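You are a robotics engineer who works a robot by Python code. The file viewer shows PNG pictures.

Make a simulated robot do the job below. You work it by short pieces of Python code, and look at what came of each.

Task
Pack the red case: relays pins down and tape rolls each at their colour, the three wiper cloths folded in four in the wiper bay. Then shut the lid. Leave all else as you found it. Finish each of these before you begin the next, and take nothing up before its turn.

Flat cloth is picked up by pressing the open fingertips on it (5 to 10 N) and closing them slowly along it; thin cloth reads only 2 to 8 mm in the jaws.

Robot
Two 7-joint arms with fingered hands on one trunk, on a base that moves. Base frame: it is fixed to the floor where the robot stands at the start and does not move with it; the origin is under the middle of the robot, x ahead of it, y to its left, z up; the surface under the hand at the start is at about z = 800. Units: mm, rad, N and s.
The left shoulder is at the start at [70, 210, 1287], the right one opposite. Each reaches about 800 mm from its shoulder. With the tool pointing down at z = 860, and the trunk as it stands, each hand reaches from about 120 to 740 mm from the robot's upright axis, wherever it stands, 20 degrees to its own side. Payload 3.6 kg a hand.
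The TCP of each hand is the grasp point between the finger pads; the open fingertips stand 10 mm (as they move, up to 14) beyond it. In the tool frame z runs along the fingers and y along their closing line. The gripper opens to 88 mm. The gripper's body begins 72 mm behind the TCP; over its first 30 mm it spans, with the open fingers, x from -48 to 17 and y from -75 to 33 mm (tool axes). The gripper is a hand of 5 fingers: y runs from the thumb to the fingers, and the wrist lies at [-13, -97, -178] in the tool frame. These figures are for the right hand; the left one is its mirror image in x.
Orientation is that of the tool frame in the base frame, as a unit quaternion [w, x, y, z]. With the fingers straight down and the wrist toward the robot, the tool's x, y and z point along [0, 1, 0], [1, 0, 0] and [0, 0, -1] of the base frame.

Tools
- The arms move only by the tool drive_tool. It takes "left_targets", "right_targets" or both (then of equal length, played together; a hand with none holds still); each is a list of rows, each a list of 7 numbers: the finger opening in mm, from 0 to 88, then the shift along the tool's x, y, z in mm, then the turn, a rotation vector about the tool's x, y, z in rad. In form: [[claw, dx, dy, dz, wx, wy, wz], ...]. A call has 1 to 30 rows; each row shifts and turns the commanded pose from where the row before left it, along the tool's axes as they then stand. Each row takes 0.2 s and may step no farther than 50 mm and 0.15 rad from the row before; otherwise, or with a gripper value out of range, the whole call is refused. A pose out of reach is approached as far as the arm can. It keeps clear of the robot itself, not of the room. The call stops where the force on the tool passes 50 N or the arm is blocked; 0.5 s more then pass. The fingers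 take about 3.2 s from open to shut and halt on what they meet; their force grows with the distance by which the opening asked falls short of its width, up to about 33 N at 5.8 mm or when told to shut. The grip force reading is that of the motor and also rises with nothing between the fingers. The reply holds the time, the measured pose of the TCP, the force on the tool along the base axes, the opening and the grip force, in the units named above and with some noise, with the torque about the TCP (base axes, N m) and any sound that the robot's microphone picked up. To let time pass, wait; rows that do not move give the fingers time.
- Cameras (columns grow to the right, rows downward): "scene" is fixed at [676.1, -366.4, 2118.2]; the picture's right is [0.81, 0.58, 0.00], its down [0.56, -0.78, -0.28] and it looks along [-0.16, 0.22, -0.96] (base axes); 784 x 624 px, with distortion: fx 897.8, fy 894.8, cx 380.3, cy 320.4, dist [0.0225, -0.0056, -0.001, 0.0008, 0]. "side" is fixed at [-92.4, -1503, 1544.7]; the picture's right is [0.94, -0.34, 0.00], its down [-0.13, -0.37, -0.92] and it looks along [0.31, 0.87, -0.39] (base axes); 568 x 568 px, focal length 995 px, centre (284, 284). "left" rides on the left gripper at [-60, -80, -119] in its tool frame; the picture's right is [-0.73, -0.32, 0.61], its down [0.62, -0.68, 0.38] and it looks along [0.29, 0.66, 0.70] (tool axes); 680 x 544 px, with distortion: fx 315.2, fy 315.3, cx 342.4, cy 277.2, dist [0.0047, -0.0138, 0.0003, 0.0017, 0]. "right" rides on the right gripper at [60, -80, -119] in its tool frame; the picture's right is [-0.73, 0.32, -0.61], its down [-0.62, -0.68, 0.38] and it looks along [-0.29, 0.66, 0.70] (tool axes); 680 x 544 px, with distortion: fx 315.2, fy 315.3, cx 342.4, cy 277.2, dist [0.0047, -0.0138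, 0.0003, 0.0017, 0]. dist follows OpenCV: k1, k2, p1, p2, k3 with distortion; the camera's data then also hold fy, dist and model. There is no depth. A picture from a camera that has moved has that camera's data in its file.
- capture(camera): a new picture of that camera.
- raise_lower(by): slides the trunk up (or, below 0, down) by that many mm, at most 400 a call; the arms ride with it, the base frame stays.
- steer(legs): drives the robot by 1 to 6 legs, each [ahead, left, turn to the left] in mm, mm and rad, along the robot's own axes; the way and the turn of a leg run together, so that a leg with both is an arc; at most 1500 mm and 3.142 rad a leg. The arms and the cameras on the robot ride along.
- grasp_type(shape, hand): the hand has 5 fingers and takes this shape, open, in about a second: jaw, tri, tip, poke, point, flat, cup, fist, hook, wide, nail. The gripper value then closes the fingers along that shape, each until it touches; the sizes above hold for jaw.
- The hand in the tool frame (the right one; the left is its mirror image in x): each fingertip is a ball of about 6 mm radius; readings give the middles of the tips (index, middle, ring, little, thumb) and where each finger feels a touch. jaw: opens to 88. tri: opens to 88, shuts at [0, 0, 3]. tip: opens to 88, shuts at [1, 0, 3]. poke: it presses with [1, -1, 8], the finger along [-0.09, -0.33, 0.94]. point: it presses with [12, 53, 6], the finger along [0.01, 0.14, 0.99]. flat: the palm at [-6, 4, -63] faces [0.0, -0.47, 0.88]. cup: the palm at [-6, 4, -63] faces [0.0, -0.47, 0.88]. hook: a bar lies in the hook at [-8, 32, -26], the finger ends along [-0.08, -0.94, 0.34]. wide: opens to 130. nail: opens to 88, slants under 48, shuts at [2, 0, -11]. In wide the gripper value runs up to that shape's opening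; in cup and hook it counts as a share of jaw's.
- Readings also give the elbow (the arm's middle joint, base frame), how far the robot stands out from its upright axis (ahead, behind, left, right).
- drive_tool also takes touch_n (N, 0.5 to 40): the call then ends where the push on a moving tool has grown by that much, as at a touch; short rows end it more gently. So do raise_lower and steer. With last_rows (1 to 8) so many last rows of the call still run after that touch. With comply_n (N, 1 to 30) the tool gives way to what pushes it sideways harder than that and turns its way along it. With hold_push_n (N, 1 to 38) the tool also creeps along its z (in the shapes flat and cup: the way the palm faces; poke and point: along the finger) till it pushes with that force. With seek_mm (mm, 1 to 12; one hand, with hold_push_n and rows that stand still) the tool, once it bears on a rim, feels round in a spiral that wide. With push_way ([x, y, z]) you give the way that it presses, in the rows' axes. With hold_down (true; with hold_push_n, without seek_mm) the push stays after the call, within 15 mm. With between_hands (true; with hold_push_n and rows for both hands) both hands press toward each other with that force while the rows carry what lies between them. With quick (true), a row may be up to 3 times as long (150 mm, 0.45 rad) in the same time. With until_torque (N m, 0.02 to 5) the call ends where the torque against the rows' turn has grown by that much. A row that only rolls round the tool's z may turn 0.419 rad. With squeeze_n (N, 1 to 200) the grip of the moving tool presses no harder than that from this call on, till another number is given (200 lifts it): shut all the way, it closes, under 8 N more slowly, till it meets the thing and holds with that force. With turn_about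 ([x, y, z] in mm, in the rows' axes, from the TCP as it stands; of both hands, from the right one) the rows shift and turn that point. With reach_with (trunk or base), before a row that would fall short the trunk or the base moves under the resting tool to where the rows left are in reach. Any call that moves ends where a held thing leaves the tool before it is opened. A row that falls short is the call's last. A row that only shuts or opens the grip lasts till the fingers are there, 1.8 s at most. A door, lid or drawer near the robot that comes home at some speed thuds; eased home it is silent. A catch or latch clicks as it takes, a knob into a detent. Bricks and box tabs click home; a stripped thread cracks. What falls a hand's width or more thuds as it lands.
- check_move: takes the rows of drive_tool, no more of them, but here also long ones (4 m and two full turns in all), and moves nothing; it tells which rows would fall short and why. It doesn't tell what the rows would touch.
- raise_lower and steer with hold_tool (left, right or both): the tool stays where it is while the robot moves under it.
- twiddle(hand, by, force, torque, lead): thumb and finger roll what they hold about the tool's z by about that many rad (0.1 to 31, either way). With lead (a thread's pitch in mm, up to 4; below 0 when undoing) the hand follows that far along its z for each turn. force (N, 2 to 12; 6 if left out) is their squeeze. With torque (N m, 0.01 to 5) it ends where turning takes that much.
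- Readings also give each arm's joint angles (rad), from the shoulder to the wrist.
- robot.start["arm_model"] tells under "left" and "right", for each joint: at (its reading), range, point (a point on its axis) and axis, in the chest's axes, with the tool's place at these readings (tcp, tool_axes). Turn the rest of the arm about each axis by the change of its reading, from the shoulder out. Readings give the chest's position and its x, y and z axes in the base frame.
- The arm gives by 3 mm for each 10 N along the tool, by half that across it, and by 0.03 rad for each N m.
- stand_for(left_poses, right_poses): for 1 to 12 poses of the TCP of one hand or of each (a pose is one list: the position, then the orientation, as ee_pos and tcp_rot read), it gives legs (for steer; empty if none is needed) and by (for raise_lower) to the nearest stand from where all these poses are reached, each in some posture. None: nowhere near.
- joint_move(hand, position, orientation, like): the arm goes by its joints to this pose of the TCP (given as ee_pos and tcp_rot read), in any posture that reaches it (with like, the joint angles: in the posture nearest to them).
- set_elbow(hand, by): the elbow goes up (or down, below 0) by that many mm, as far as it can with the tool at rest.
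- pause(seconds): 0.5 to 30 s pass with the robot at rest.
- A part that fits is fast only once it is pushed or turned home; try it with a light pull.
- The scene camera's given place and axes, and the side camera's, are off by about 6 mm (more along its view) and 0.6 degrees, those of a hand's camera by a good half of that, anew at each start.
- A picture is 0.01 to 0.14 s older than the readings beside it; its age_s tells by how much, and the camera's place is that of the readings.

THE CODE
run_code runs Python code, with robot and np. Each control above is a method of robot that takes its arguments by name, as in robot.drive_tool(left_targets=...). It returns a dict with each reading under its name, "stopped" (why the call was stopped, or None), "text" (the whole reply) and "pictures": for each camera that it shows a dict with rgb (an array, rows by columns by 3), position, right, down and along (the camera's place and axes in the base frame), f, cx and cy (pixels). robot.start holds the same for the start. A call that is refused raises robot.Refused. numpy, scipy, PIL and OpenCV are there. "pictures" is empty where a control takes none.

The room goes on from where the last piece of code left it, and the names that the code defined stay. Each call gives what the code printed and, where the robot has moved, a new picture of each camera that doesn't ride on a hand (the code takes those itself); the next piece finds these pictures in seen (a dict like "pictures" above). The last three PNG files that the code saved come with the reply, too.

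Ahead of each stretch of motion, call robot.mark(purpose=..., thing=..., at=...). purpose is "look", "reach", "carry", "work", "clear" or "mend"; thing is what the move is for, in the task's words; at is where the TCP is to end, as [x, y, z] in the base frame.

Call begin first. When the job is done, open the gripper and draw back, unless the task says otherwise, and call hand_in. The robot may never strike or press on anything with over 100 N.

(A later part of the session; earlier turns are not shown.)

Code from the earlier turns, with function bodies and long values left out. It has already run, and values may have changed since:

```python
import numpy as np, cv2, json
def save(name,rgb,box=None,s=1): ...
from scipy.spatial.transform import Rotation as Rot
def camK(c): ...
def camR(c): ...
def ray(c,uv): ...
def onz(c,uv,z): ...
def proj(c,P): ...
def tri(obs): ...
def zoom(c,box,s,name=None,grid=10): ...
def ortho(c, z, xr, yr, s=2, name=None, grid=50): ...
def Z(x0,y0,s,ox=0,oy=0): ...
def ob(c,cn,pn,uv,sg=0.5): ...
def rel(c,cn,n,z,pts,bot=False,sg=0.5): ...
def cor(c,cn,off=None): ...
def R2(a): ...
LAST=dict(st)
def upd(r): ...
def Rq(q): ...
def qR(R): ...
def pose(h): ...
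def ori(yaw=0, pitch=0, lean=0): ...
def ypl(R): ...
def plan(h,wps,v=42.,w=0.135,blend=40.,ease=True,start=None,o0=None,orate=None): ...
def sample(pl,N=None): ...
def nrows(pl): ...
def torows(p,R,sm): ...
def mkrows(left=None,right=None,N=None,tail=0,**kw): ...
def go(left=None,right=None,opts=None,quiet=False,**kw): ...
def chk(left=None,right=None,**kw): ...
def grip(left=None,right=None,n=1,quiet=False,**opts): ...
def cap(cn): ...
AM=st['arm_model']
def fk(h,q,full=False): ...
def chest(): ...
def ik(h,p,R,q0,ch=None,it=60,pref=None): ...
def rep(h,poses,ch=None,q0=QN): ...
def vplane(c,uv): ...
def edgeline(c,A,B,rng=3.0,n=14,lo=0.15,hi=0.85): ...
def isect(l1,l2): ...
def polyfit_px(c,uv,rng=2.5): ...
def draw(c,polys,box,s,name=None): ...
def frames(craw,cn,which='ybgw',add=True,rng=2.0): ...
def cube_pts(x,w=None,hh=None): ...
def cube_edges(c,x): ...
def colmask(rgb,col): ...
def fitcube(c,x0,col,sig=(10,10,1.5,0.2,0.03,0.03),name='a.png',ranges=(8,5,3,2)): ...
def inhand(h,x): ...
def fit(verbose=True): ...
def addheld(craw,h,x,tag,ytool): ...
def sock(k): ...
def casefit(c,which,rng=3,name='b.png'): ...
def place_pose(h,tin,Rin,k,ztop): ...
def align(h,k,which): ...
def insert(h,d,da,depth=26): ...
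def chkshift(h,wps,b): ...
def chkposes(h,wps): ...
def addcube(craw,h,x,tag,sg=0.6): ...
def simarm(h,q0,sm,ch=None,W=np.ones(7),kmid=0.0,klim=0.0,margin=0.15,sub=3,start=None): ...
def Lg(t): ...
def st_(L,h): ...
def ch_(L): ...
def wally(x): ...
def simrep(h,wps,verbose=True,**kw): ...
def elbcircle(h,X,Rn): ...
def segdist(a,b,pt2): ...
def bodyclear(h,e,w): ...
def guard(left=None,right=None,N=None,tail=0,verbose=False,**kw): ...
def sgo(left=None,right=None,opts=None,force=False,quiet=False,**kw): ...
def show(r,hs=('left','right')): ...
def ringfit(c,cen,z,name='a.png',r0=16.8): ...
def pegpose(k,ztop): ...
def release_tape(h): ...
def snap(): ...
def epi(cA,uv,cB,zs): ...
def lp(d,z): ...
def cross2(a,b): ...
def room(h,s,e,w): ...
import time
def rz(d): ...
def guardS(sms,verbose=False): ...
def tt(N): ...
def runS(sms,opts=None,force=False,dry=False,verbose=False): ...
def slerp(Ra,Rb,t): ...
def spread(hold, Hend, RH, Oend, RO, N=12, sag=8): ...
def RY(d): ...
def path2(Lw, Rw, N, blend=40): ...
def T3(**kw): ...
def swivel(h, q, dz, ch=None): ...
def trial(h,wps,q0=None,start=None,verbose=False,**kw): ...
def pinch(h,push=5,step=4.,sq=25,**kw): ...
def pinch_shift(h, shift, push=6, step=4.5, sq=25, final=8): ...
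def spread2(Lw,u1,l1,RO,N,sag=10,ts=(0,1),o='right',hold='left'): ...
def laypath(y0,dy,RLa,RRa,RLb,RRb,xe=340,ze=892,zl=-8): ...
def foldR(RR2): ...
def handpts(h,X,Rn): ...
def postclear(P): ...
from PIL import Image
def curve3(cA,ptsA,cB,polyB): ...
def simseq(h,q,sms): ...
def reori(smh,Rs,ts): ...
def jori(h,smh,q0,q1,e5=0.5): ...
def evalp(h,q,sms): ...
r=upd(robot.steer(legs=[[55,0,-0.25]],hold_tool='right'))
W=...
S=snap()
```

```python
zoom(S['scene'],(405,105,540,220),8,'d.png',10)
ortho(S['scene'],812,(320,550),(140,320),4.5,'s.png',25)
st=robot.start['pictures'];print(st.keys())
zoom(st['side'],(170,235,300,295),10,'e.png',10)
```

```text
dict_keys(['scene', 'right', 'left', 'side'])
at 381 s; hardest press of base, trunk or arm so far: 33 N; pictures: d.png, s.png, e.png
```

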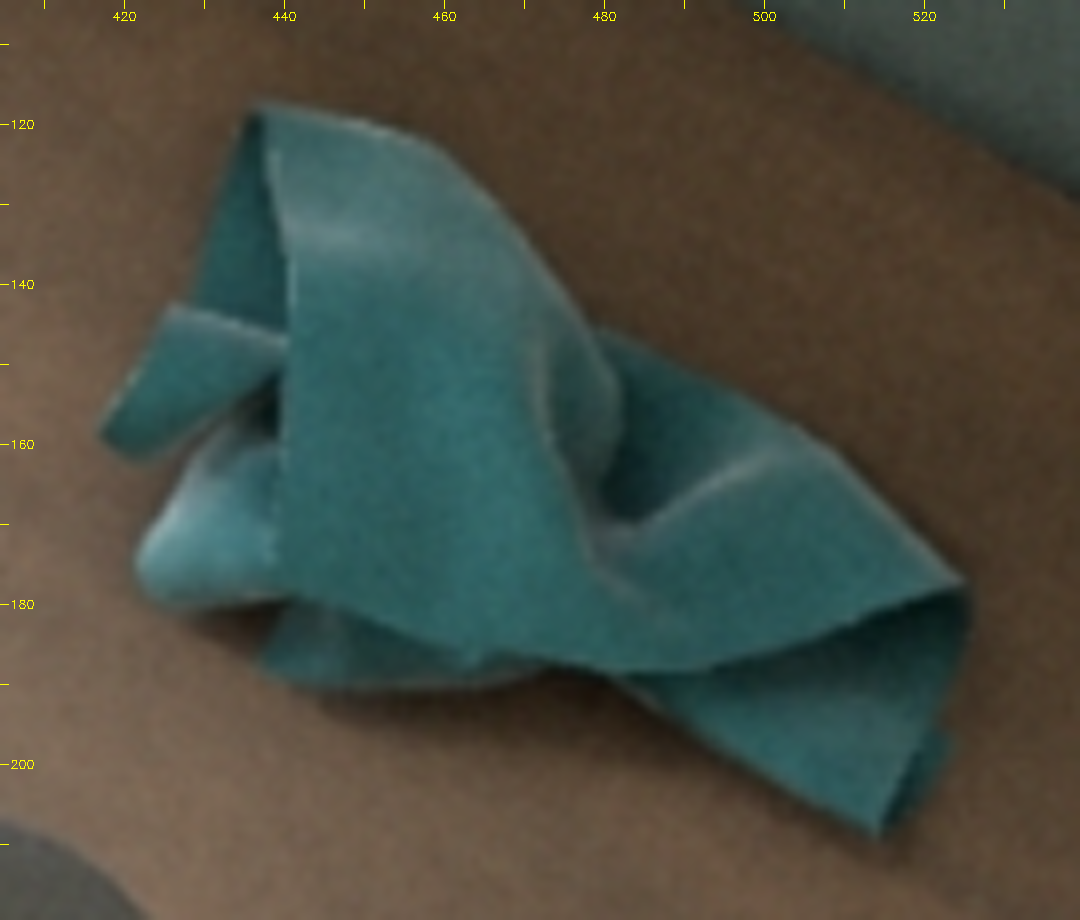

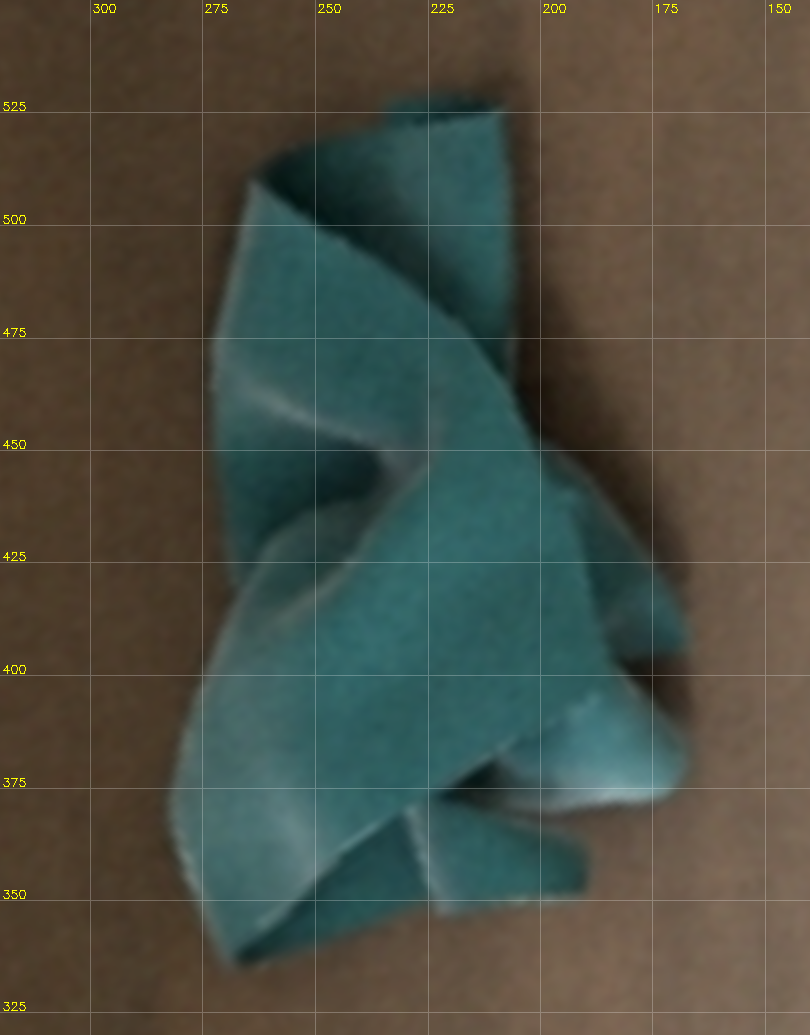

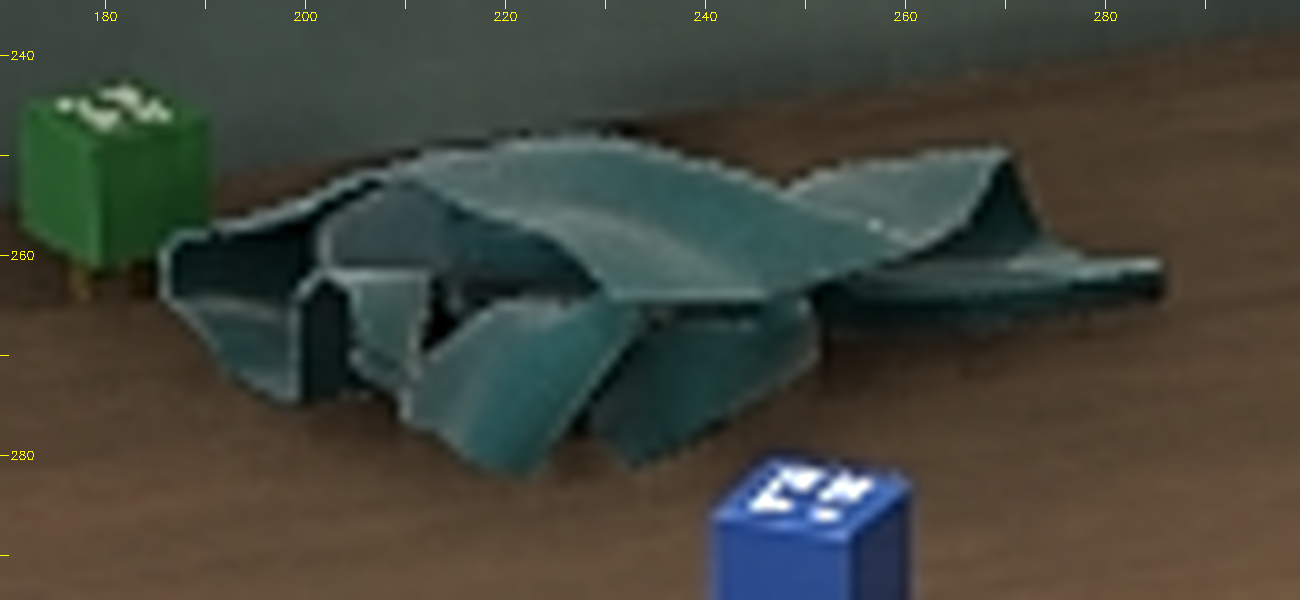

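```python
S0={k:cor(dict(st[k]),k) for k in('scene','side')}
keepS=S;S=dict(S);S['side']=S0['side']
Tc=T3(scene=(439,178.5),side=(230.5,264.3))
T3(scene=(437,187),side=(233,281));T3(scene=(524,177),side=(270,250));T3(scene=(515,208),side=(286,261));T3(scene=(437,118),side=(186,259));T3(scene=(422,175),side=(222,282));T3(scene=(426,143),side=(201,262));T3(scene=(417,159),side=(210,275))
curve3('side',[(227,260),(222,257),(210,252),(200,255)],'scene',[(439,178.5),(440,160),(441,140),(438,125),(437,118)])
curve3('side',[(238,264.3),(246,264.3),(255,261),(262,258)],'scene',[(439,178.5),(450,181),(465,186),(490,188),(524,177)])
S=keepS
robot.mark(purpose='clear',thing='white wiper cloth',at=[580,-215,965])
sgo(left=[((690,-322,925),ori(-10,8),28),((580,-215,965),ori(-5,12),28)],blend=35)
robot.mark(purpose='reach',thing='teal wiper cloth',at=[400,160,900])
r=upd(robot.steer(legs=[[-55,0,0.25]],hold_tool='right'));show(r,['left','right']);print(chest(),LAST['left_elbow'],LAST['right_elbow'])
S=snap()
ortho(S['scene'],830,(550,790),(-450,-210),4,'s.png')
```

```text
[403.1 174.1 835.1] [[np.float64(-0.6), np.float64(-1.1)], [np.float64(0.9), np.float64(0.4)]]
[404.3 172.4 802.2] [[np.float64(0.2), np.float64(0.4)], [np.float64(-0.3), np.float64(-0.1)]]
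[509.5 259.8 819.7] [[np.float64(0.0), np.float64(0.0)], [np.float64(-0.0), np.float64(-0.0)]]
[526.1 210.6 812.2] [[np.float64(-0.0), np.float64(-0.0)], [np.float64(0.0), np.float64(0.0)]]
[338.  265.  820.9] [[np.float64(-0.2), np.float64(-0.4)], [np.float64(0.3), np.float64(0.1)]]
[377.9 171.6 806.1] [[np.float64(1.5), np.float64(2.9)], [np.float64(-2.6), np.float64(-1.0)]]
[353.3 212.1 833.1] [[np.float64(0.1), np.float64(0.3)], [np.float64(-0.2), np.float64(-0.1)]]
[358.4 184.8 818.1] [[np.float64(1.5), np.float64(3.0)], [np.float64(-2.6), np.float64(-1.0)]]
(227, 260) [439.5 168.8] [397.5 184.4 841.5] 0.0
(222, 257) [440.  160.7] [390.8 195.  844.6] 0.0
(210, 252) [440.9 142.2] [374.4 220.7 847.5] 0.2
(200, 255) [439.3 131.7] [359.3 239.6 836.3] 0.2
(238, 264.3) [448.1 180.6] [417.8 179.8 831.7] 0.1
(246, 264.3) [460.6 184.5] [436.3 188.2 825.9] 0.1
(255, 261) [475.8 186.9] [458.  198.8 825.8] 0.0
(262, 258) [488.9 187.9] [475.8 209.2 825.8] 0.1
left: 7 rows, joint margin 0.00 (j6, row 7), room 239, worst swing 198, body 76, err 0, end q [ 1.6   0.67 -2.24  2.23  0.32 -1.41  2.12] elbow [ 507.   51. 1272.] OK
left t 383.2 [ 580.8 -214.6  965.3] [-4.93 11.64  0.39] F [-0.3, -0.8, 0.6] open 25.8 grip 0.1 touch None
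   stopped None
   text t: 383.2
left_ee_pos: [580.8, -214.6, 965.3]
left_tcp_rot: [0.077, 0.733, 0.672, 0.066]
left_force: [-0.3, -0.8, 0.6]
left_moment: [0.09, 0.0, 0.05]
left_opening: 25.8
left_gripper_force: 0.1
left_shape: tri
left_fingertips: [[-6.8, 19.8, 3.1], [6.7, 19.8, 4.4], [20.8, -6.0, -47.8], [30.2, -7.7, -51.8], [0.3, -20.6, 2.7]]
left_joint angles: [1.607, 0.682, -2.234, 2.241, 0.328, -1.41, 2.117]
left_elbow: [506.0, 55.0, 1272.0]
right_ee_pos: [385.1, -385.6, 900.0]
right_tcp_rot: [-0.073, 0.571, 0.816, 0.05]
right_force: [0.7, -1.2, 0.2]
right_moment: [0.13, 0.08, 0.09]
right_opening: 40.3
right_gripper_force: 0.0
right_shape: tip
right_fingertips: [[-0.1, 26.5, 3.4], [-7.4, -3.0, -39.9], [-20.9, -6.4, -47.1], [-31.1, -7.5, -52.2], [0.5, -26.0, 1.9]]
right_joint angles: [0.813, 0.949, -1.653, 2.351, 0.265, -0.92, 1.147]
right_elbow: [195.0, -721.0, 1140.0]
left joints allow a turn about the tool's z of: [1.222, 0.0]
trunk travel left (down, up): [-819.0, 121.0]
robot x, y, heading: [100.9, -238.9, -0.254]
stands out: [510.0, 270.0, 460.0, 510.0]
chest position: [99.9, -239.3, 1280.7]
chest axes: [[0.9683, -0.25, -0.0025], [0.25, 0.9683, 0.0001], [0.0024, -0.0007, 1.0]]
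hardest press of base, trunk or arm so far: 33 N
stops so far: 1
   t 383.2
   left_ee_pos [580.8, -214.6, 965.3]
   left_tcp_rot [0.077, 0.733, 0.672, 0.066]
   left_force [-0.3, -0.8, 0.6]
   left_moment [0.09, 0.0, 0.05]
   left_opening 25.8
   left_gripper_force 0.1
   left_shape tri
   left_fingertips [[-6.8, 19.8, 3.1], [6.7, 19.8, 4.4], [20.8, -6.0, -47.8], [30.2, -7.7, -51.8], [0.3, -20.6, 2.7]]
   left_joint angles [1.607, 0.682, -2.234, 2.241, 0.328, -1.41, 2.117]
   left_elbow [506.0, 55.0, 1272.0]
   right_ee_pos [385.1, -385.6, 900.0]
   right_tcp_rot [-0.073, 0.571, 0.816, 0.05]
   right_force [0.7, -1.2, 0.2]
   right_moment [0.13, 0.08, 0.09]
   right_opening 40.3
   right_gripper_force 0.0
   right_shape tip
   right_fingertips [[-0.1, 26.5, 3.4], [-7.4, -3.0, -39.9], [-20.9, -6.4, -47.1], [-31.1, -7.5, -52.2], [0.5, -26.0, 1.9]]
   right_joint angles [0.813, 0.949, -1.653, 2.351, 0.265, -0.92, 1.147]
   right_elbow [195.0, -721.0, 1140.0]
   trunk travel left (down, up) [-819.0, 121.0]
   robot x, y, heading [100.9, -238.9, -0.254]
   stands out [510.0, 270.0, 460.0, 510.0]
   chest position [99.9, -239.3, 1280.7]
   chest axes [[0.9683, -0.25, -0.0025], [0.25, 0.9683, 0.0001], [0.0024, -0.0007, 1.0]]
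   elbows [506.0, 55.0, 1272.0] [195.0, -721.0, 1140.0]
left t 386.0 [505.4 -89.5 965.4] [ 9.3  12.05  0.  ] F [0.6, -0.4, 0.2] open 25.8 grip 0.0 touch None
right t 386.0 [ 383.9 -386.5  899.8] [ 20.05  -0.19 -10.09] F [0.5, -0.5, 0.1] open 40.3 grip 0.1 touch None
   stopped None
   text t: 386.0
left_ee_pos: [505.4, -89.5, 965.4]
left_tcp_rot: [0.068, 0.644, 0.758, 0.08]
left_force: [0.6, -0.4, 0.2]
left_moment: [0.01, 0.05, 0.02]
left_opening: 25.8
left_gripper_force: 0.0
left_shape: tri
left_fingertips: [[-6.8, 19.8, 3.1], [6.7, 19.8, 4.4], [20.8, -6.0, -47.8], [30.2, -7.7, -51.8], [0.3, -20.6, 2.7]]
left_joint angles: [1.607, 0.679, -2.236, 2.241, 0.325, -1.419, 2.117]
left_elbow: [368.0, 152.0, 1272.0]
right_ee_pos: [383.9, -386.5, 899.8]
right_tcp_rot: [-0.073, 0.571, 0.816, 0.049]
right_force: [0.5, -0.5, 0.1]
right_moment: [0.05, 0.07, 0.04]
right_opening: 40.3
right_gripper_force: 0.1
right_shape: tip
right_fingertips: [[-0.1, 26.5, 3.4], [-7.4, -3.0, -39.9], [-20.9, -6.4, -47.1], [-31.1, -7.5, -52.2], [0.5, -26.0, 1.9]]
right_joint angles: [0.75, 1.185, -1.566, 2.349, 0.227, -0.826, 1.281]
right_elbow: [207.0, -716.1, 1177.0]
trunk travel left (down, up): [-817.0, 123.0]
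robot x, y, heading: [42.0, -232.1, -0.003]
stands out: [510.0, 270.0, 460.0, 540.0]
chest position: [45.3, -231.9, 1280.7]
chest axes: [[1.0, -0.005, -0.0023], [0.005, 1.0, 0.0005], [0.0023, -0.0005, 1.0]]
hardest press of base, trunk or arm so far: 33 N
stops so far: 1
   t 386.0
   left_ee_pos [505.4, -89.5, 965.4]
   left_tcp_rot [0.068, 0.644, 0.758, 0.08]
   left_force [0.6, -0.4, 0.2]
   left_moment [0.01, 0.05, 0.02]
   left_opening 25.8
   left_gripper_force 0.0
   left_shape tri
   left_fingertips [[-6.8, 19.8, 3.1], [6.7, 19.8, 4.4], [20.8, -6.0, -47.8], [30.2, -7.7, -51.8], [0.3, -20.6, 2.7]]
   left_joint angles [1.607, 0.679, -2.236, 2.241, 0.325, -1.419, 2.117]
   left_elbow [368.0, 152.0, 1272.0]
   right_ee_pos [383.9, -386.5, 899.8]
   right_tcp_rot [-0.073, 0.571, 0.816, 0.049]
   right_force [0.5, -0.5, 0.1]
   right_moment [0.05, 0.07, 0.04]
   right_opening 40.3
   right_gripper_force 0.1
   right_shape tip
   right_fingertips [[-0.1, 26.5, 3.4], [-7.4, -3.0, -39.9], [-20.9, -6.4, -47.1], [-31.1, -7.5, -52.2], [0.5, -26.0, 1.9]]
   right_joint angles [0.75, 1.185, -1.566, 2.349, 0.227, -0.826, 1.281]
   right_elbow [207.0, -716.1, 1177.0]
   trunk travel left (down, up) [-817.0, 123.0]
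   robot x, y, heading [42.0, -232.1, -0.003]
   stands out [510.0, 270.0, 460.0, 540.0]
   chest position [45.3, -231.9, 1280.7]
   chest axes [[1.0, -0.005, -0.0023], [0.005, 1.0, 0.0005], [0.0023, -0.0005, 1.0]]
(array([  45.3, -231.9, 1280.7]), array([[ 1.0e+00,  5.0e-03,  2.3e-03],
       [-5.0e-03,  1.0e+00, -5.0e-04],
       [-2.3e-03,  5.0e-04,  1.0e+00]])) [368.0, 152.0, 1272.0] [207.0, -716.1, 1177.0]
at 386 s; hardest press of base, trunk or arm so far: 33 N; pictures: scene, side, s.png
```

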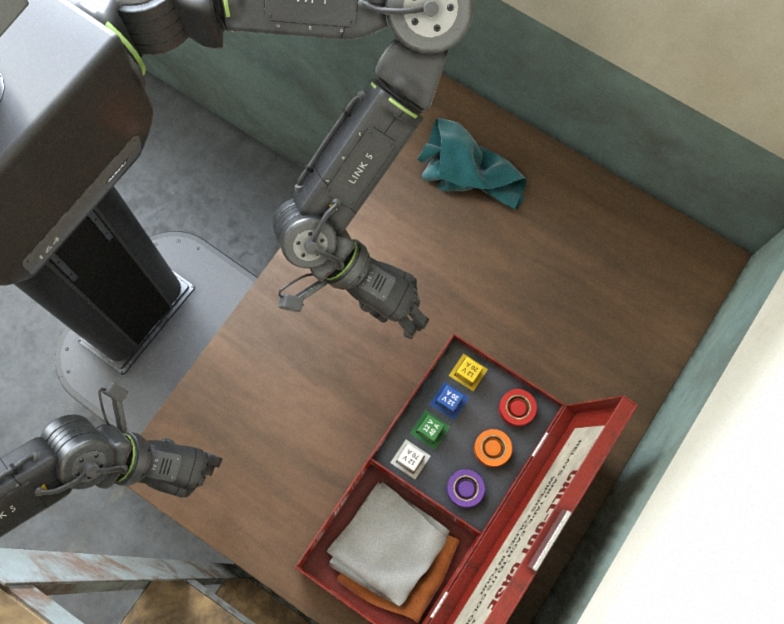

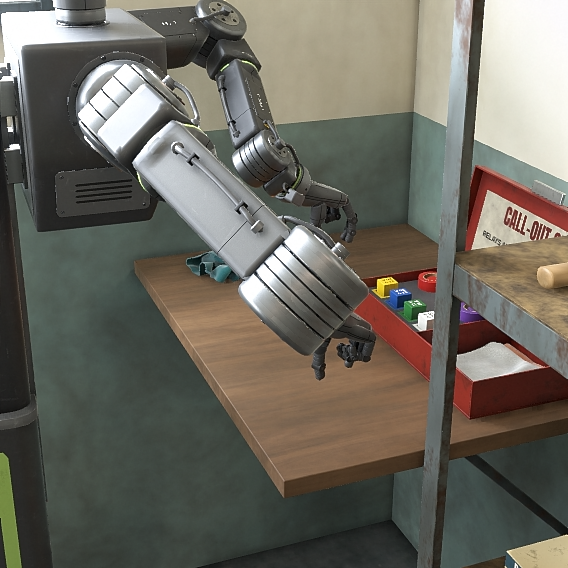

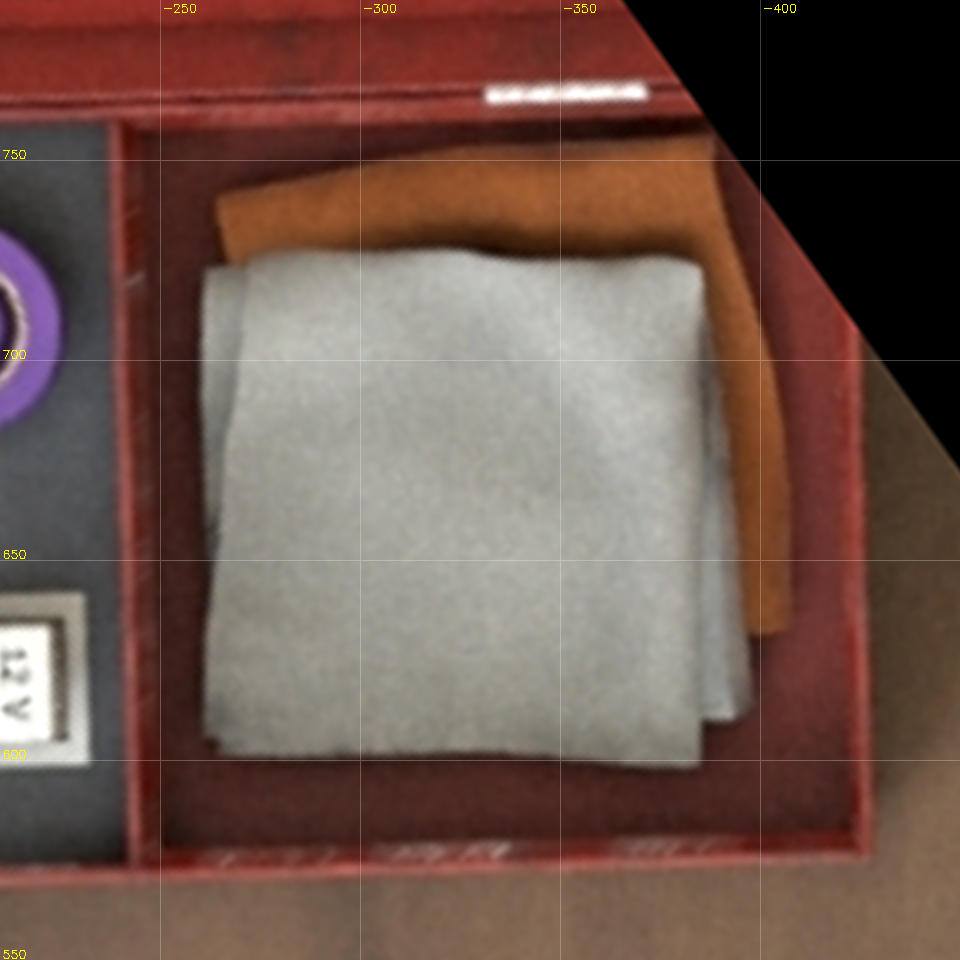

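```python
st=robot.start
Rt=ori(35,22,0)
W1=[((470,-10,945),ori(0,15),26)]
W2=[((385,150,885),Rt,26),((390,188,848),Rt,24)]
for dz in(0,-80,-140,-200):
    q,e=swivel('left',LAST['left_joint angles'],dz);print('dz',dz,q.round(2),e.round(0))
q,s_=trial('left',W1)
for dz in(-80,-140,-200,-240):
    qq,e=swivel('left',q,dz);print('dz',dz,qq.round(2),e.round(0))
    trial('left',W2,q0=qq,start=s_)
```

```text
dz 0 [ 1.61  0.68 -2.24  2.24  0.32 -1.42  2.12] [ 368.  152. 1272.]
dz -80 [ 1.61  0.68 -2.24  2.24  0.32 -1.42  2.12] [ 368.  152. 1272.]
dz -140 [ 1.61  0.68 -2.24  2.24  0.32 -1.42  2.12] [ 368.  152. 1272.]
dz -200 [ 1.61  0.68 -2.24  2.24  0.32 -1.42  2.12] [ 368.  152. 1272.]
left: 4 rows, joint margin 0.04 (j6, row 1), room 64, worst swing 39, body 132, err 0, end q [ 1.64  1.03 -2.48  2.33 -0.09 -1.16  2.03] elbow [ 291.  230. 1271.] OK
dz -80 [ 0.86  1.21 -1.57  2.33 -0.06 -1.13  1.6 ] [ 218.  254. 1191.]
left: 8 rows, joint margin 0.01 (j6, row 5), room 17, worst swing 17, body 130, err 0, end q [ 0.33  1.36 -1.46  2.05 -0.46 -1.29  2.3 ] elbow [ 148.  272. 1195.] OK
dz -140 [ 0.21  1.1  -0.85  2.33 -0.03 -1.12  1.28] [ 167.  242. 1131.]
left: 8 rows, joint margin 0.08 (j6, row 5), room 20, worst swing 18, body 130, err 0, end q [-0.24  1.29 -0.8   2.05 -0.5  -1.21  2.15] elbow [ 110.  268. 1175.] OK
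dz -200 [-0.11  0.86 -0.43  2.33  0.01 -1.12  0.94] [ 119.  204. 1071.]
left: 8 rows, joint margin 0.17 (j4, row 2), room 79, worst swing 17, body 125, err 0, end q [-0.68  0.76 -0.03  2.05 -0.54 -0.91  1.56] elbow [  -3.  190. 1090.] OK
dz -240 [-0.21  0.64 -0.25  2.33  0.03 -1.12  0.67] [  89.  157. 1031.]
left: 8 rows, joint margin 0.17 (j4, row 2), room 132, worst swing 17, body 81, err 0, end q [-0.65  0.41  0.19  2.05 -0.44 -0.73  1.11] elbow [ -31.  107. 1041.] OK
at 386 s; hardest press of base, trunk or arm so far: 33 N; pictures: none, as the robot has not moved
```

```python
Pv=np.array([385,128,893.]);Rv=ori(35,24,0)
qv,er,pts=ik('left',Pv,Rv,[-0.4,0.75,-0.2,2.1,-0.4,-0.95,1.4],pref=np.array([-0.4,0.75,-0.2,2.1,-0.4,-0.95,1.4]));print(qv.round(2),er,pts[3].round(0))
def jsim(h,q0,q1,n=11):
    c,A_=chest();s=c+A_@np.array(AM[h]['point'][1])
    for t in np.linspace(0,1,n):
        q=np.array(q0)+(np.array(q1)-q0)*t;P,T,pts,axs=fk(h,q,True);e=A_@pts[3]+c;w=A_@pts[5]+c;Rn=Rot.from_matrix(A_@T);X=A_@P+c
        print(round(t,1),X.round(0),ypl(Rn).round(0),'elbow',e.round(0),'room',round(room(h,s,e,w)),'body',round(bodyclear(h,e,w)),'low',handpts(h,X,Rn)[:,2].min().round(0))
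jsim('left',LAST['left_joint angles'],qv)
```

```text
[-0.67  0.7  -0.1   2.28 -0.61 -1.12  1.45] 1.8315838526260574e-13 [ -10.  173. 1077.]
0.0 [503. -90. 967.] [ 9. 12.  0.] elbow [ 368.  152. 1272.] room 145 body 127 low 1021.0
0.1 [ 484. -148.  956.] [ 6. 10.  8.] elbow [ 362.  150. 1220.] room 147 body 124 low 1003.0
0.2 [ 470. -189.  956.] [ 4.  9. 16.] elbow [ 345.  149. 1171.] room 147 body 120 low 995.0
0.3 [ 465. -211.  961.] [ 6.  9. 23.] elbow [ 318.  149. 1126.] room 146 body 115 low 994.0
0.4 [ 467. -212.  963.] [10.  9. 28.] elbow [ 282.  150. 1088.] room 144 body 111 low 992.0
0.5 [ 473. -192.  960.] [15. 10. 31.] elbow [ 239.  152. 1059.] room 141 body 101 low 986.0
0.6 [ 477. -153.  948.] [21. 11. 31.] elbow [ 191.  155. 1040.] room 136 body 93 low 975.0
0.7 [473. -97. 930.] [28. 13. 28.] elbow [ 139.  158. 1032.] room 131 body 90 low 962.0
0.8 [456. -28. 910.] [33. 16. 21.] elbow [  87.  163. 1036.] room 125 body 95 low 950.0
0.9 [426.  49. 896.] [35. 20. 12.] elbow [  36.  168. 1051.] room 118 body 105 low 946.0
1.0 [385. 128. 893.] [35. 24.  0.] elbow [ -10.  173. 1077.] room 112 body 118 low 954.0
at 386 s; hardest press of base, trunk or arm so far: 33 N; pictures: none, as the robot has not moved
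```

```python
def postures(h,p,R,n=40,ch=None,seed=0,show_=True):
    rng=np.random.default_rng(seed);rg=np.array(AM[h]['range']);c,A_=ch if ch is not None else chest();s=c+A_@np.array(AM[h]['point'][1]);out=[]
    for k in range(n):
        q0=np.array([rng.uniform(-.8,2.2),rng.uniform(0.1,1.3),rng.uniform(-2.4,.8),2.0,rng.uniform(-2.5,2.5),rng.uniform(-1.2,-.3),rng.uniform(-2.5,2.5)])
        q,er,pts=ik(h,p,R,q0,ch=ch,it=35,pref=q0)
        if er<1: out.append((np.minimum(q-rg[:,0],rg[:,1]-q).min(),room(h,s,pts[3],pts[5]),bodyclear(h,pts[3],pts[5]),q,pts[3]))
    out=[o for o in out if o[1]>20 and o[2]>25]
    out.sort(key=lambda o:-min(o[0],o[1]/150))
    if show_:
        for o in out[:3]: print('    mg %.2f room %.0f body %.0f'%o[:3],o[3].round(2),o[4].round(0))
    return out
for p_,R_ in [((402,192,846),(-125,-28,-30)),((402,192,846),(-110,-28,-45)),((402,192,846),(-135,-30,-15)),((402,192,846),(70,20,0)),((402,192,846),(40,25,0)),((356,196,822),(0,0,0)),((356,196,822),(60,10,0)),((356,196,822),(-30,10,-20))]:
    print(p_,R_);postures('left',p_,ori(*R_),n=24)
keepS=S;S=dict(S);S['side']=S0['side']
T3(scene=(417,159),side=(204,270));T3(scene=(422,162),side=(210,274));T3(scene=(439,148),side=(212,262))
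S=keepS
```

```text
(402, 192, 846) (-125, -28, -30)
    mg 0.45 room 28 body 161 [-0.51  1.15  0.04  1.74  1.56 -0.93 -2.55] [  81.  259. 1160.]
    mg 0.00 room 55 body 122 [-0.36  0.69  0.35  1.74  1.2  -1.41 -2.65] [  59.  182. 1057.]
(402, 192, 846) (-110, -28, -45)
    mg 0.30 room 45 body 148 [-0.66  0.96  0.24  1.75  1.62 -0.81 -2.71] [  33.  233. 1128.]
    mg 0.13 room 45 body 103 [-0.43  0.52  0.5   1.75  1.26 -1.29 -2.78] [  30.  144. 1035.]
    mg 0.09 room 45 body 99 [-0.41  0.49  0.52  1.75  1.24 -1.32 -2.79] [  32.  137. 1030.]
(402, 192, 846) (-135, -30, -15)
    mg 0.31 room 27 body 162 [-0.28  1.2  -0.18  1.77  1.34 -1.11 -2.32] [ 111.  262. 1161.]
    mg 0.38 room 20 body 166 [-0.22  1.27 -0.3   1.77 -1.75  1.03  0.84] [ 120.  269. 1178.]
    mg 0.00 room 70 body 140 [-0.3   0.88  0.11  1.77  1.12 -1.41 -2.44] [  86.  218. 1089.]
(402, 192, 846) (70, 20, 0)
(402, 192, 846) (40, 25, 0)
    mg 0.51 room 201 body 61 [-0.55  0.25  0.23  2.01 -0.55 -0.71  1.06] [ -17.   61. 1015.]
    mg 0.48 room 201 body 38 [-0.5   0.08  0.34  2.01 -0.45 -0.62  0.8 ] [  -9.   14. 1001.]
    mg 0.26 room 200 body 60 [-0.55  0.24  0.24  2.01  2.6   0.7  -2.1 ] [ -17.   57. 1013.]
(356, 196, 822) (0, 0, 0)
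    mg 0.49 room 89 body 87 [-0.57  0.4   0.51  1.92  0.8  -0.92 -0.36] [ -15.  111. 1034.]
    mg 0.48 room 89 body 108 [-0.67  0.57  0.4   1.92  0.8  -0.78 -0.17] [ -21.  155. 1067.]
    mg 0.35 room 69 body 139 [-0.8   0.86  0.26  1.92  0.72 -0.55  0.2 ] [  -5.  216. 1125.]
(356, 196, 822) (60, 10, 0)
    mg 0.14 room 205 body 37 [-0.47  0.08  0.34  2.04  2.72  1.06 -2.2 ] [  1.  12. 996.]
    mg 0.01 room 41 body 155 [-0.36  1.11 -0.51  2.04 -0.13 -1.4   2.06] [  86.  247. 1134.]
    mg 0.00 room 29 body 161 [-0.13  1.23 -0.82  2.04 -0.07 -1.41  2.22] [ 119.  260. 1157.]
(356, 196, 822) (-30, 10, -20)
    mg 0.38 room 80 body 44 [-0.45  0.09  0.75  1.86  1.09 -1.03 -1.49] [  2.  27. 998.]
    mg 0.37 room 80 body 110 [-0.78  0.59  0.39  1.86  1.28 -0.45 -1.15] [ -41.  159. 1086.]
    mg 0.29 room 80 body 34 [-0.38  0.02  0.83  1.86  1.05 -1.13 -1.55] [ 20.   7. 989.]
[353.7 185.3 825.9] [[np.float64(-0.5), np.float64(-1.0)], [np.float64(0.9), np.float64(0.3)]]
[363.4 188.2 816.3] [[np.float64(0.3), np.float64(0.5)], [np.float64(-0.5), np.float64(-0.2)]]
[375.2 218.2 828.4] [[np.float64(0.6), np.float64(1.1)], [np.float64(-1.0), np.float64(-0.4)]]
at 386 s; hardest press of base, trunk or arm so far: 33 N; pictures: none, as the robot has not moved
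```

```python
robot.mark(purpose='reach',thing='teal wiper cloth',at=[345,178,880])
sgo(left=W1)
r=upd(robot.set_elbow(hand='left',by=-225));show(r,['left']);print(LAST['left_joint angles'],LAST['left_elbow'])
W2=[((385,120,905),ori(22,22),24),((345,178,880),ori(32,26),22)]
guard(left=W2,verbose=True)
```

```text
left: 4 rows, joint margin 0.04 (j6, row 1), room 64, worst swing 39, body 132, err 0, end q [ 1.64  1.03 -2.48  2.33 -0.09 -1.16  2.03] elbow [ 291.  230. 1271.] OK
left t 387.3 [469.6  -9.4 945.3] [ 0.18 15.03  0.11] F [-0.2, -0.7, 1.4] open 24.9 grip 0.0 touch None
   elbows [269.0, 242.0, 1251.0] [207.0, -714.0, 1180.0]
left t 389.9 [470.   -9.4 945.3] [ 0.16 15.03 -0.06] F [-0.2, -0.9, 0.6] open 24.9 grip 0.0 touch None
   left hand out of reach, approached as far as the arm can row 1
[-0.195, 0.721, -0.309, 2.325, 0.007, -1.101, 0.773] [96.0, 175.0, 1050.0]
left: 8 rows, joint margin 0.17 (j4, row 2), room 108, worst swing 11, body 82, err 0, end q [-0.86  0.39  0.24  2.19 -0.6  -0.63  1.26] elbow [ -81.  103. 1083.] OK
    [460.   7. 940.] [ 3. 16. -0.] [-0.27  0.73 -0.26  2.33 -0.05 -1.07  0.82] [  78.  177. 1054.]
    [440.  36. 931.] [ 8. 17. -0.] [-0.42  0.72 -0.17  2.34 -0.14 -1.01  0.9 ] [  44.  178. 1063.]
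    [421.  65. 922.] [13. 19. -0.] [-0.56  0.7  -0.07  2.34 -0.24 -0.94  0.98] [  12.  174. 1072.]
    [402.  93. 913.] [17. 21. -0.] [-0.68  0.64  0.02  2.33 -0.33 -0.87  1.05] [ -18.  164. 1079.]
    [383. 122. 903.] [22. 22. -0.] [-0.77  0.57  0.1   2.3  -0.41 -0.79  1.12] [ -45.  148. 1084.]
    [364. 150. 892.] [27. 24. -0.] [-0.83  0.49  0.17  2.25 -0.51 -0.71  1.19] [ -66.  127. 1085.]
    [351. 170. 884.] [31. 25. -0.] [-0.86  0.42  0.22  2.21 -0.58 -0.65  1.23] [ -78.  110. 1084.]
    [345. 178. 880.] [32. 26.  0.] [-0.86  0.39  0.24  2.19 -0.6  -0.63  1.26] [ -81.  103. 1083.]
at 390 s; hardest press of base, trunk or arm so far: 33 N; pictures: scene, side
```

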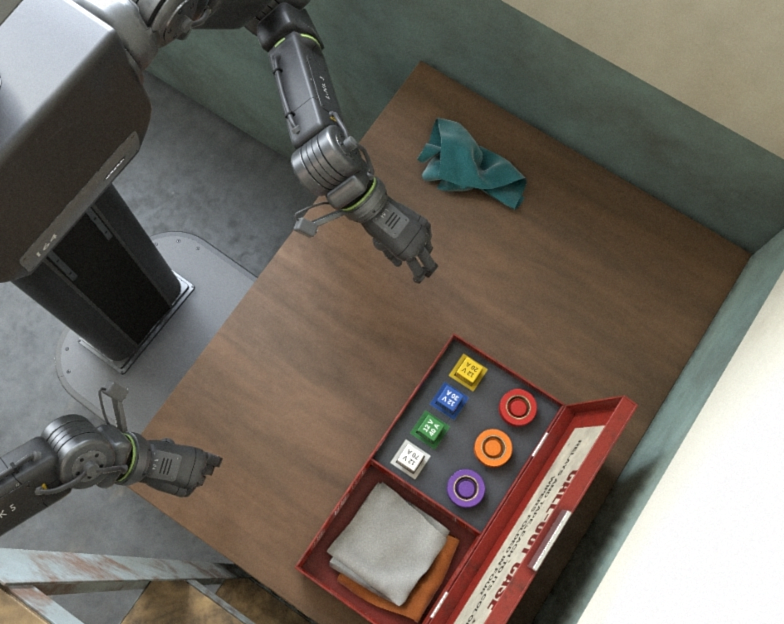

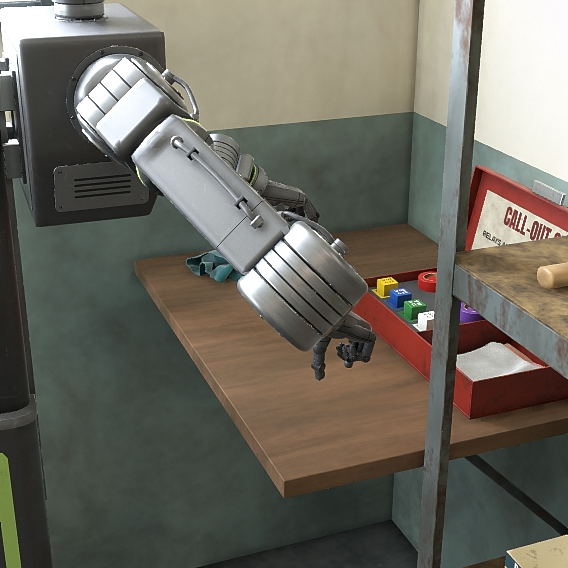

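```python
sgo(left=W2)
S=snap();S['side0']=S0['side'];S['scene0']=S0['scene']
Image.fromarray(S['left']['rgb']).resize((1360,1088)).save('l.png')
im=zoom(S['left'],(330,240,530,440),6,None,10)
im=np.clip((im/255.)**0.7*255*1.15,0,255).astype(np.uint8)
for P_ in [(403,174,835),(354,185,826),(363,188,816),(353,212,833),(391,195,844.6),(404,172,802)]:
    u=proj(S['left'],P_);print(P_,u.round(0));cv2.circle(im,(int((u[0]-330+.5)*6),int((u[1]-240+.5)*6)),5,(255,0,0),1)
Image.fromarray(im).save('d.png')
```

```text
left: 8 rows, joint margin 0.17 (j4, row 2), room 108, worst swing 11, body 82, err 0, end q [-0.86  0.39  0.24  2.19 -0.6  -0.63  1.26] elbow [ -81.  103. 1083.] OK
left t 392.4 [344.9 178.2 879.8] [31.68 25.97  0.06] F [-0.5, -1.0, 0.6] open 21.8 grip 0.1 touch None
   elbows [-83.0, 99.0, 1083.0] [208.0, -714.0, 1180.0]
(403, 174, 835) [435. 299.]
(354, 185, 826) [413. 381.]
(363, 188, 816) [422. 376.]
(353, 212, 833) [370. 379.]
(391, 195, 844.6) [395. 312.]
(404, 172, 802) [469. 329.]
at 392 s; hardest press of base, trunk or arm so far: 33 N; pictures: scene, side, l.png, d.png
```

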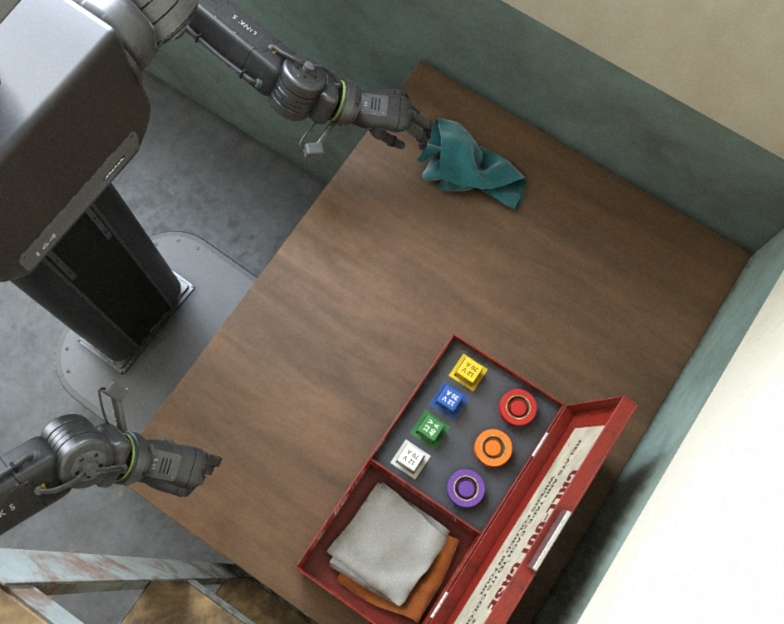

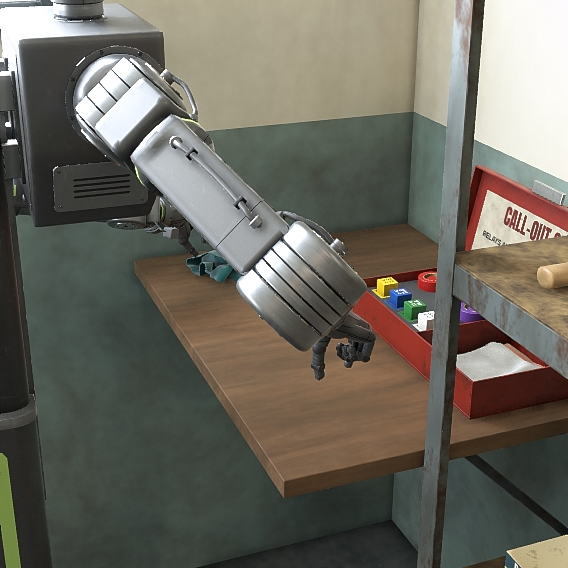

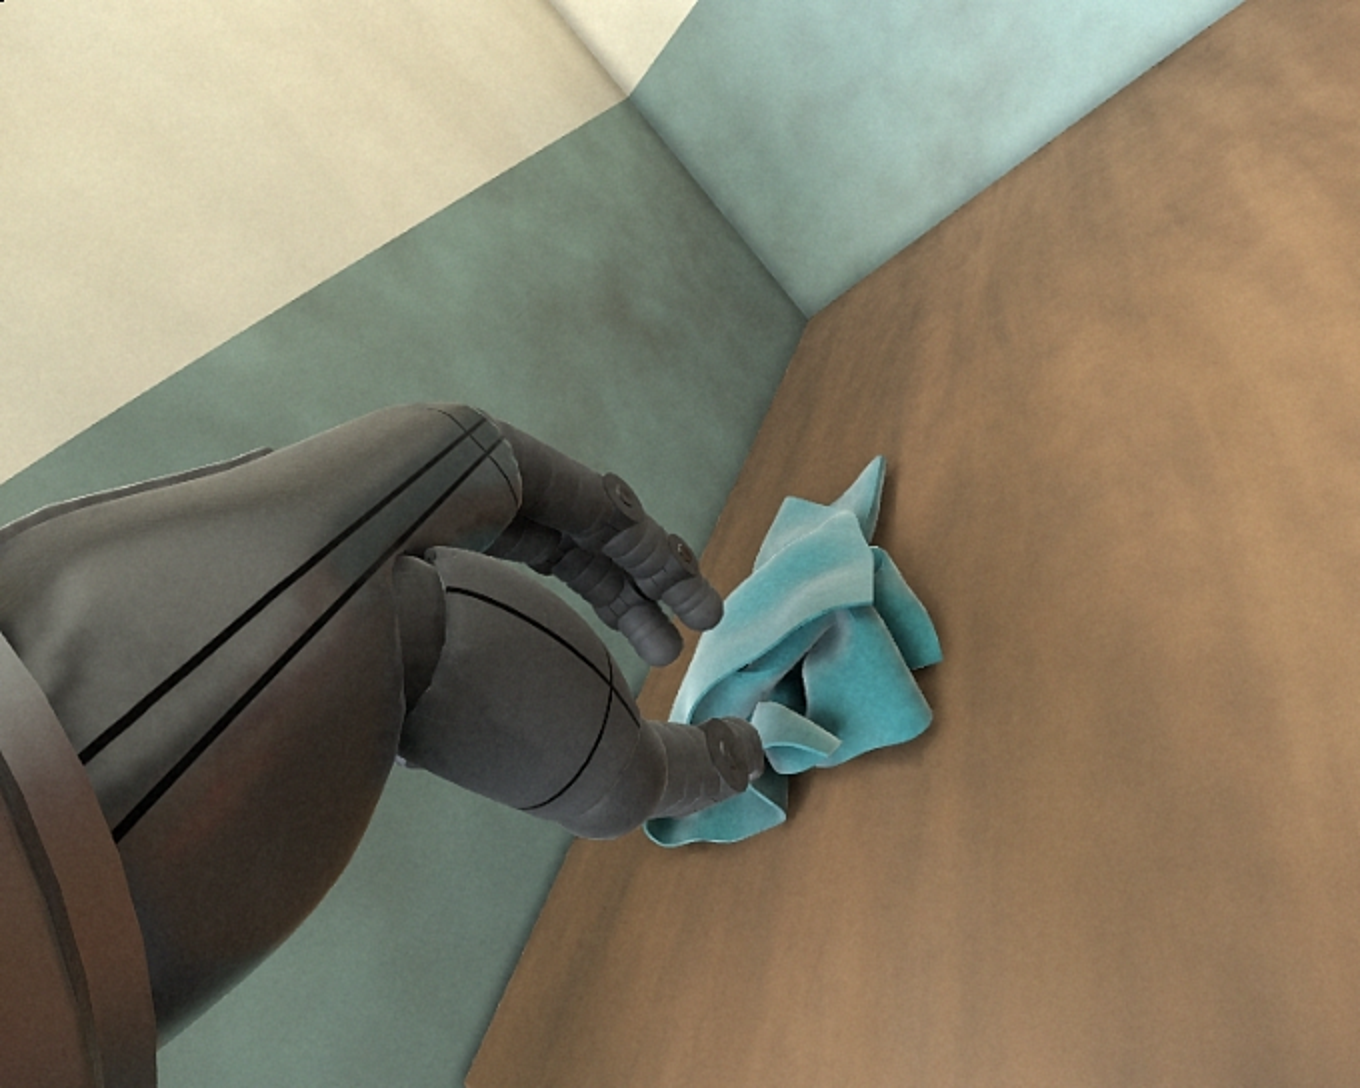

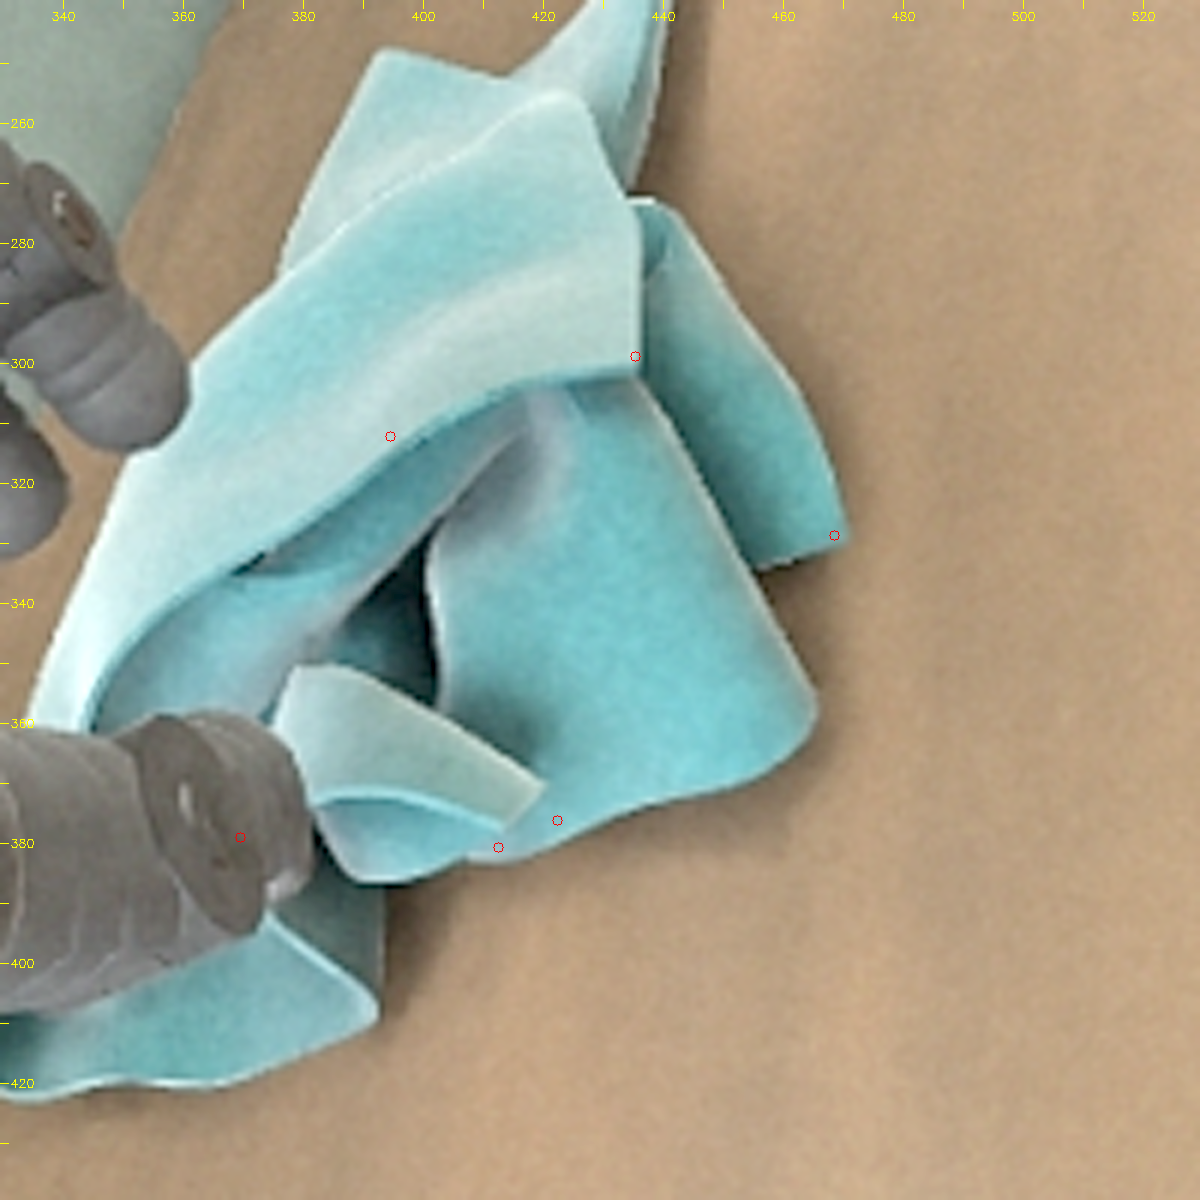

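```python
Tc=T3(left=(436,302),scene=(439,178.5),side0=(230.5,264.3))
H=curve3('left',[(427,303),(418,304),(410,307),(400,313),(385,324),(370,334)],'side0',[(230.5,264.3),(227,260),(222,257),(210,252),(200,255)])
H2=curve3('left',[(427,303),(418,304),(410,307),(400,313),(385,324),(370,334)],'scene',[(439,178.5),(439.5,160),(441,140),(438,125)])
print('right hem');curve3('left',[(436,290),(436,277),(431,267),(426,257)],'scene',[(439,178.5),(450,181),(465,186),(490,188),(524,177)])
print('lobe top');curve3('left',[(401,335),(408,320),(416,311)],'side0',[(214,268),(218,265),(224,265),(230,265)])
curve3('left',[(401,335),(408,320),(416,311)],'scene',[(428,163),(433,158),(439,159),(445,162)])
a=zoom(S['side0'],(195,240,265,290),14,None,5);b=zoom(S['scene'],(415,140,465,190),14,None,5)
im=np.hstack([a,b]);Image.fromarray(np.clip((im/255.)**0.7*255*1.3,0,255).astype(np.uint8)).save('d.png')
```

```text
[402.8 174.7 834. ] [[np.float64(-0.6), np.float64(-1.5)], [np.float64(-0.5), np.float64(-1.2)], [np.float64(0.7), np.float64(0.8)]]
(427, 303) [230.2 264. ] [402.7 180.8 834. ] 0.0
(418, 304) [228.5 261.8] [400.5 184.8 837.3] 0.0
(410, 307) [227.8 260.9] [401.3 192.4 836.1] 0.0
(400, 313) [227.8 261. ] [405.9 207.9 829.4] 0.0
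(385, 324) [229.2 262.7] [419.  243.8 810.6] 0.0
(370, 334) [230.2 264. ] [434.5 289.6 788.3] 0.0
(427, 303) [439.1 174. ] [400.8 179.2 835.7] 0.0
(418, 304) [439.2 170.4] [398.2 182.7 839.2] 0.1
(410, 307) [439.3 167.1] [395.5 186.7 841.2] 0.1
(400, 313) [439.4 162.6] [391.5 192.7 842.3] 0.1
(385, 324) [439.8 155.6] [385.2 202.9 842.6] 0.0
(370, 334) [440.4 148.3] [379.1 213.2 843.3] 0.2
right hem
(436, 290) [453.7 182.2] [424.9 186.1 823.5] 0.0
(436, 277) [464.8 185.9] [442.5 191.7 820.7] 0.6
(431, 267) [454.3 182.4] [429.  179.3 840.1] 0.0
(426, 257) [478.8 187.1] [462.4 200.4 827.6] 0.1
lobe top
(401, 335) [220.7 265. ] [391.3 207.3 823.3] 0.0
(408, 320) [227.7 265. ] [405.2 206.6 821.7] 0.0
(416, 311) [230. 265.] [407.3 197.  825.8] 0.8
(401, 335) [442.8 160.9] [390.2 206.1 824.4] 0.0
(408, 320) [428. 163.] [378.9 178.9 846.9] 0.9
(416, 311) [428. 163.] [382.  172.6 849. ] 6.4
at 392 s; hardest press of base, trunk or arm so far: 33 N; pictures: d.png
```

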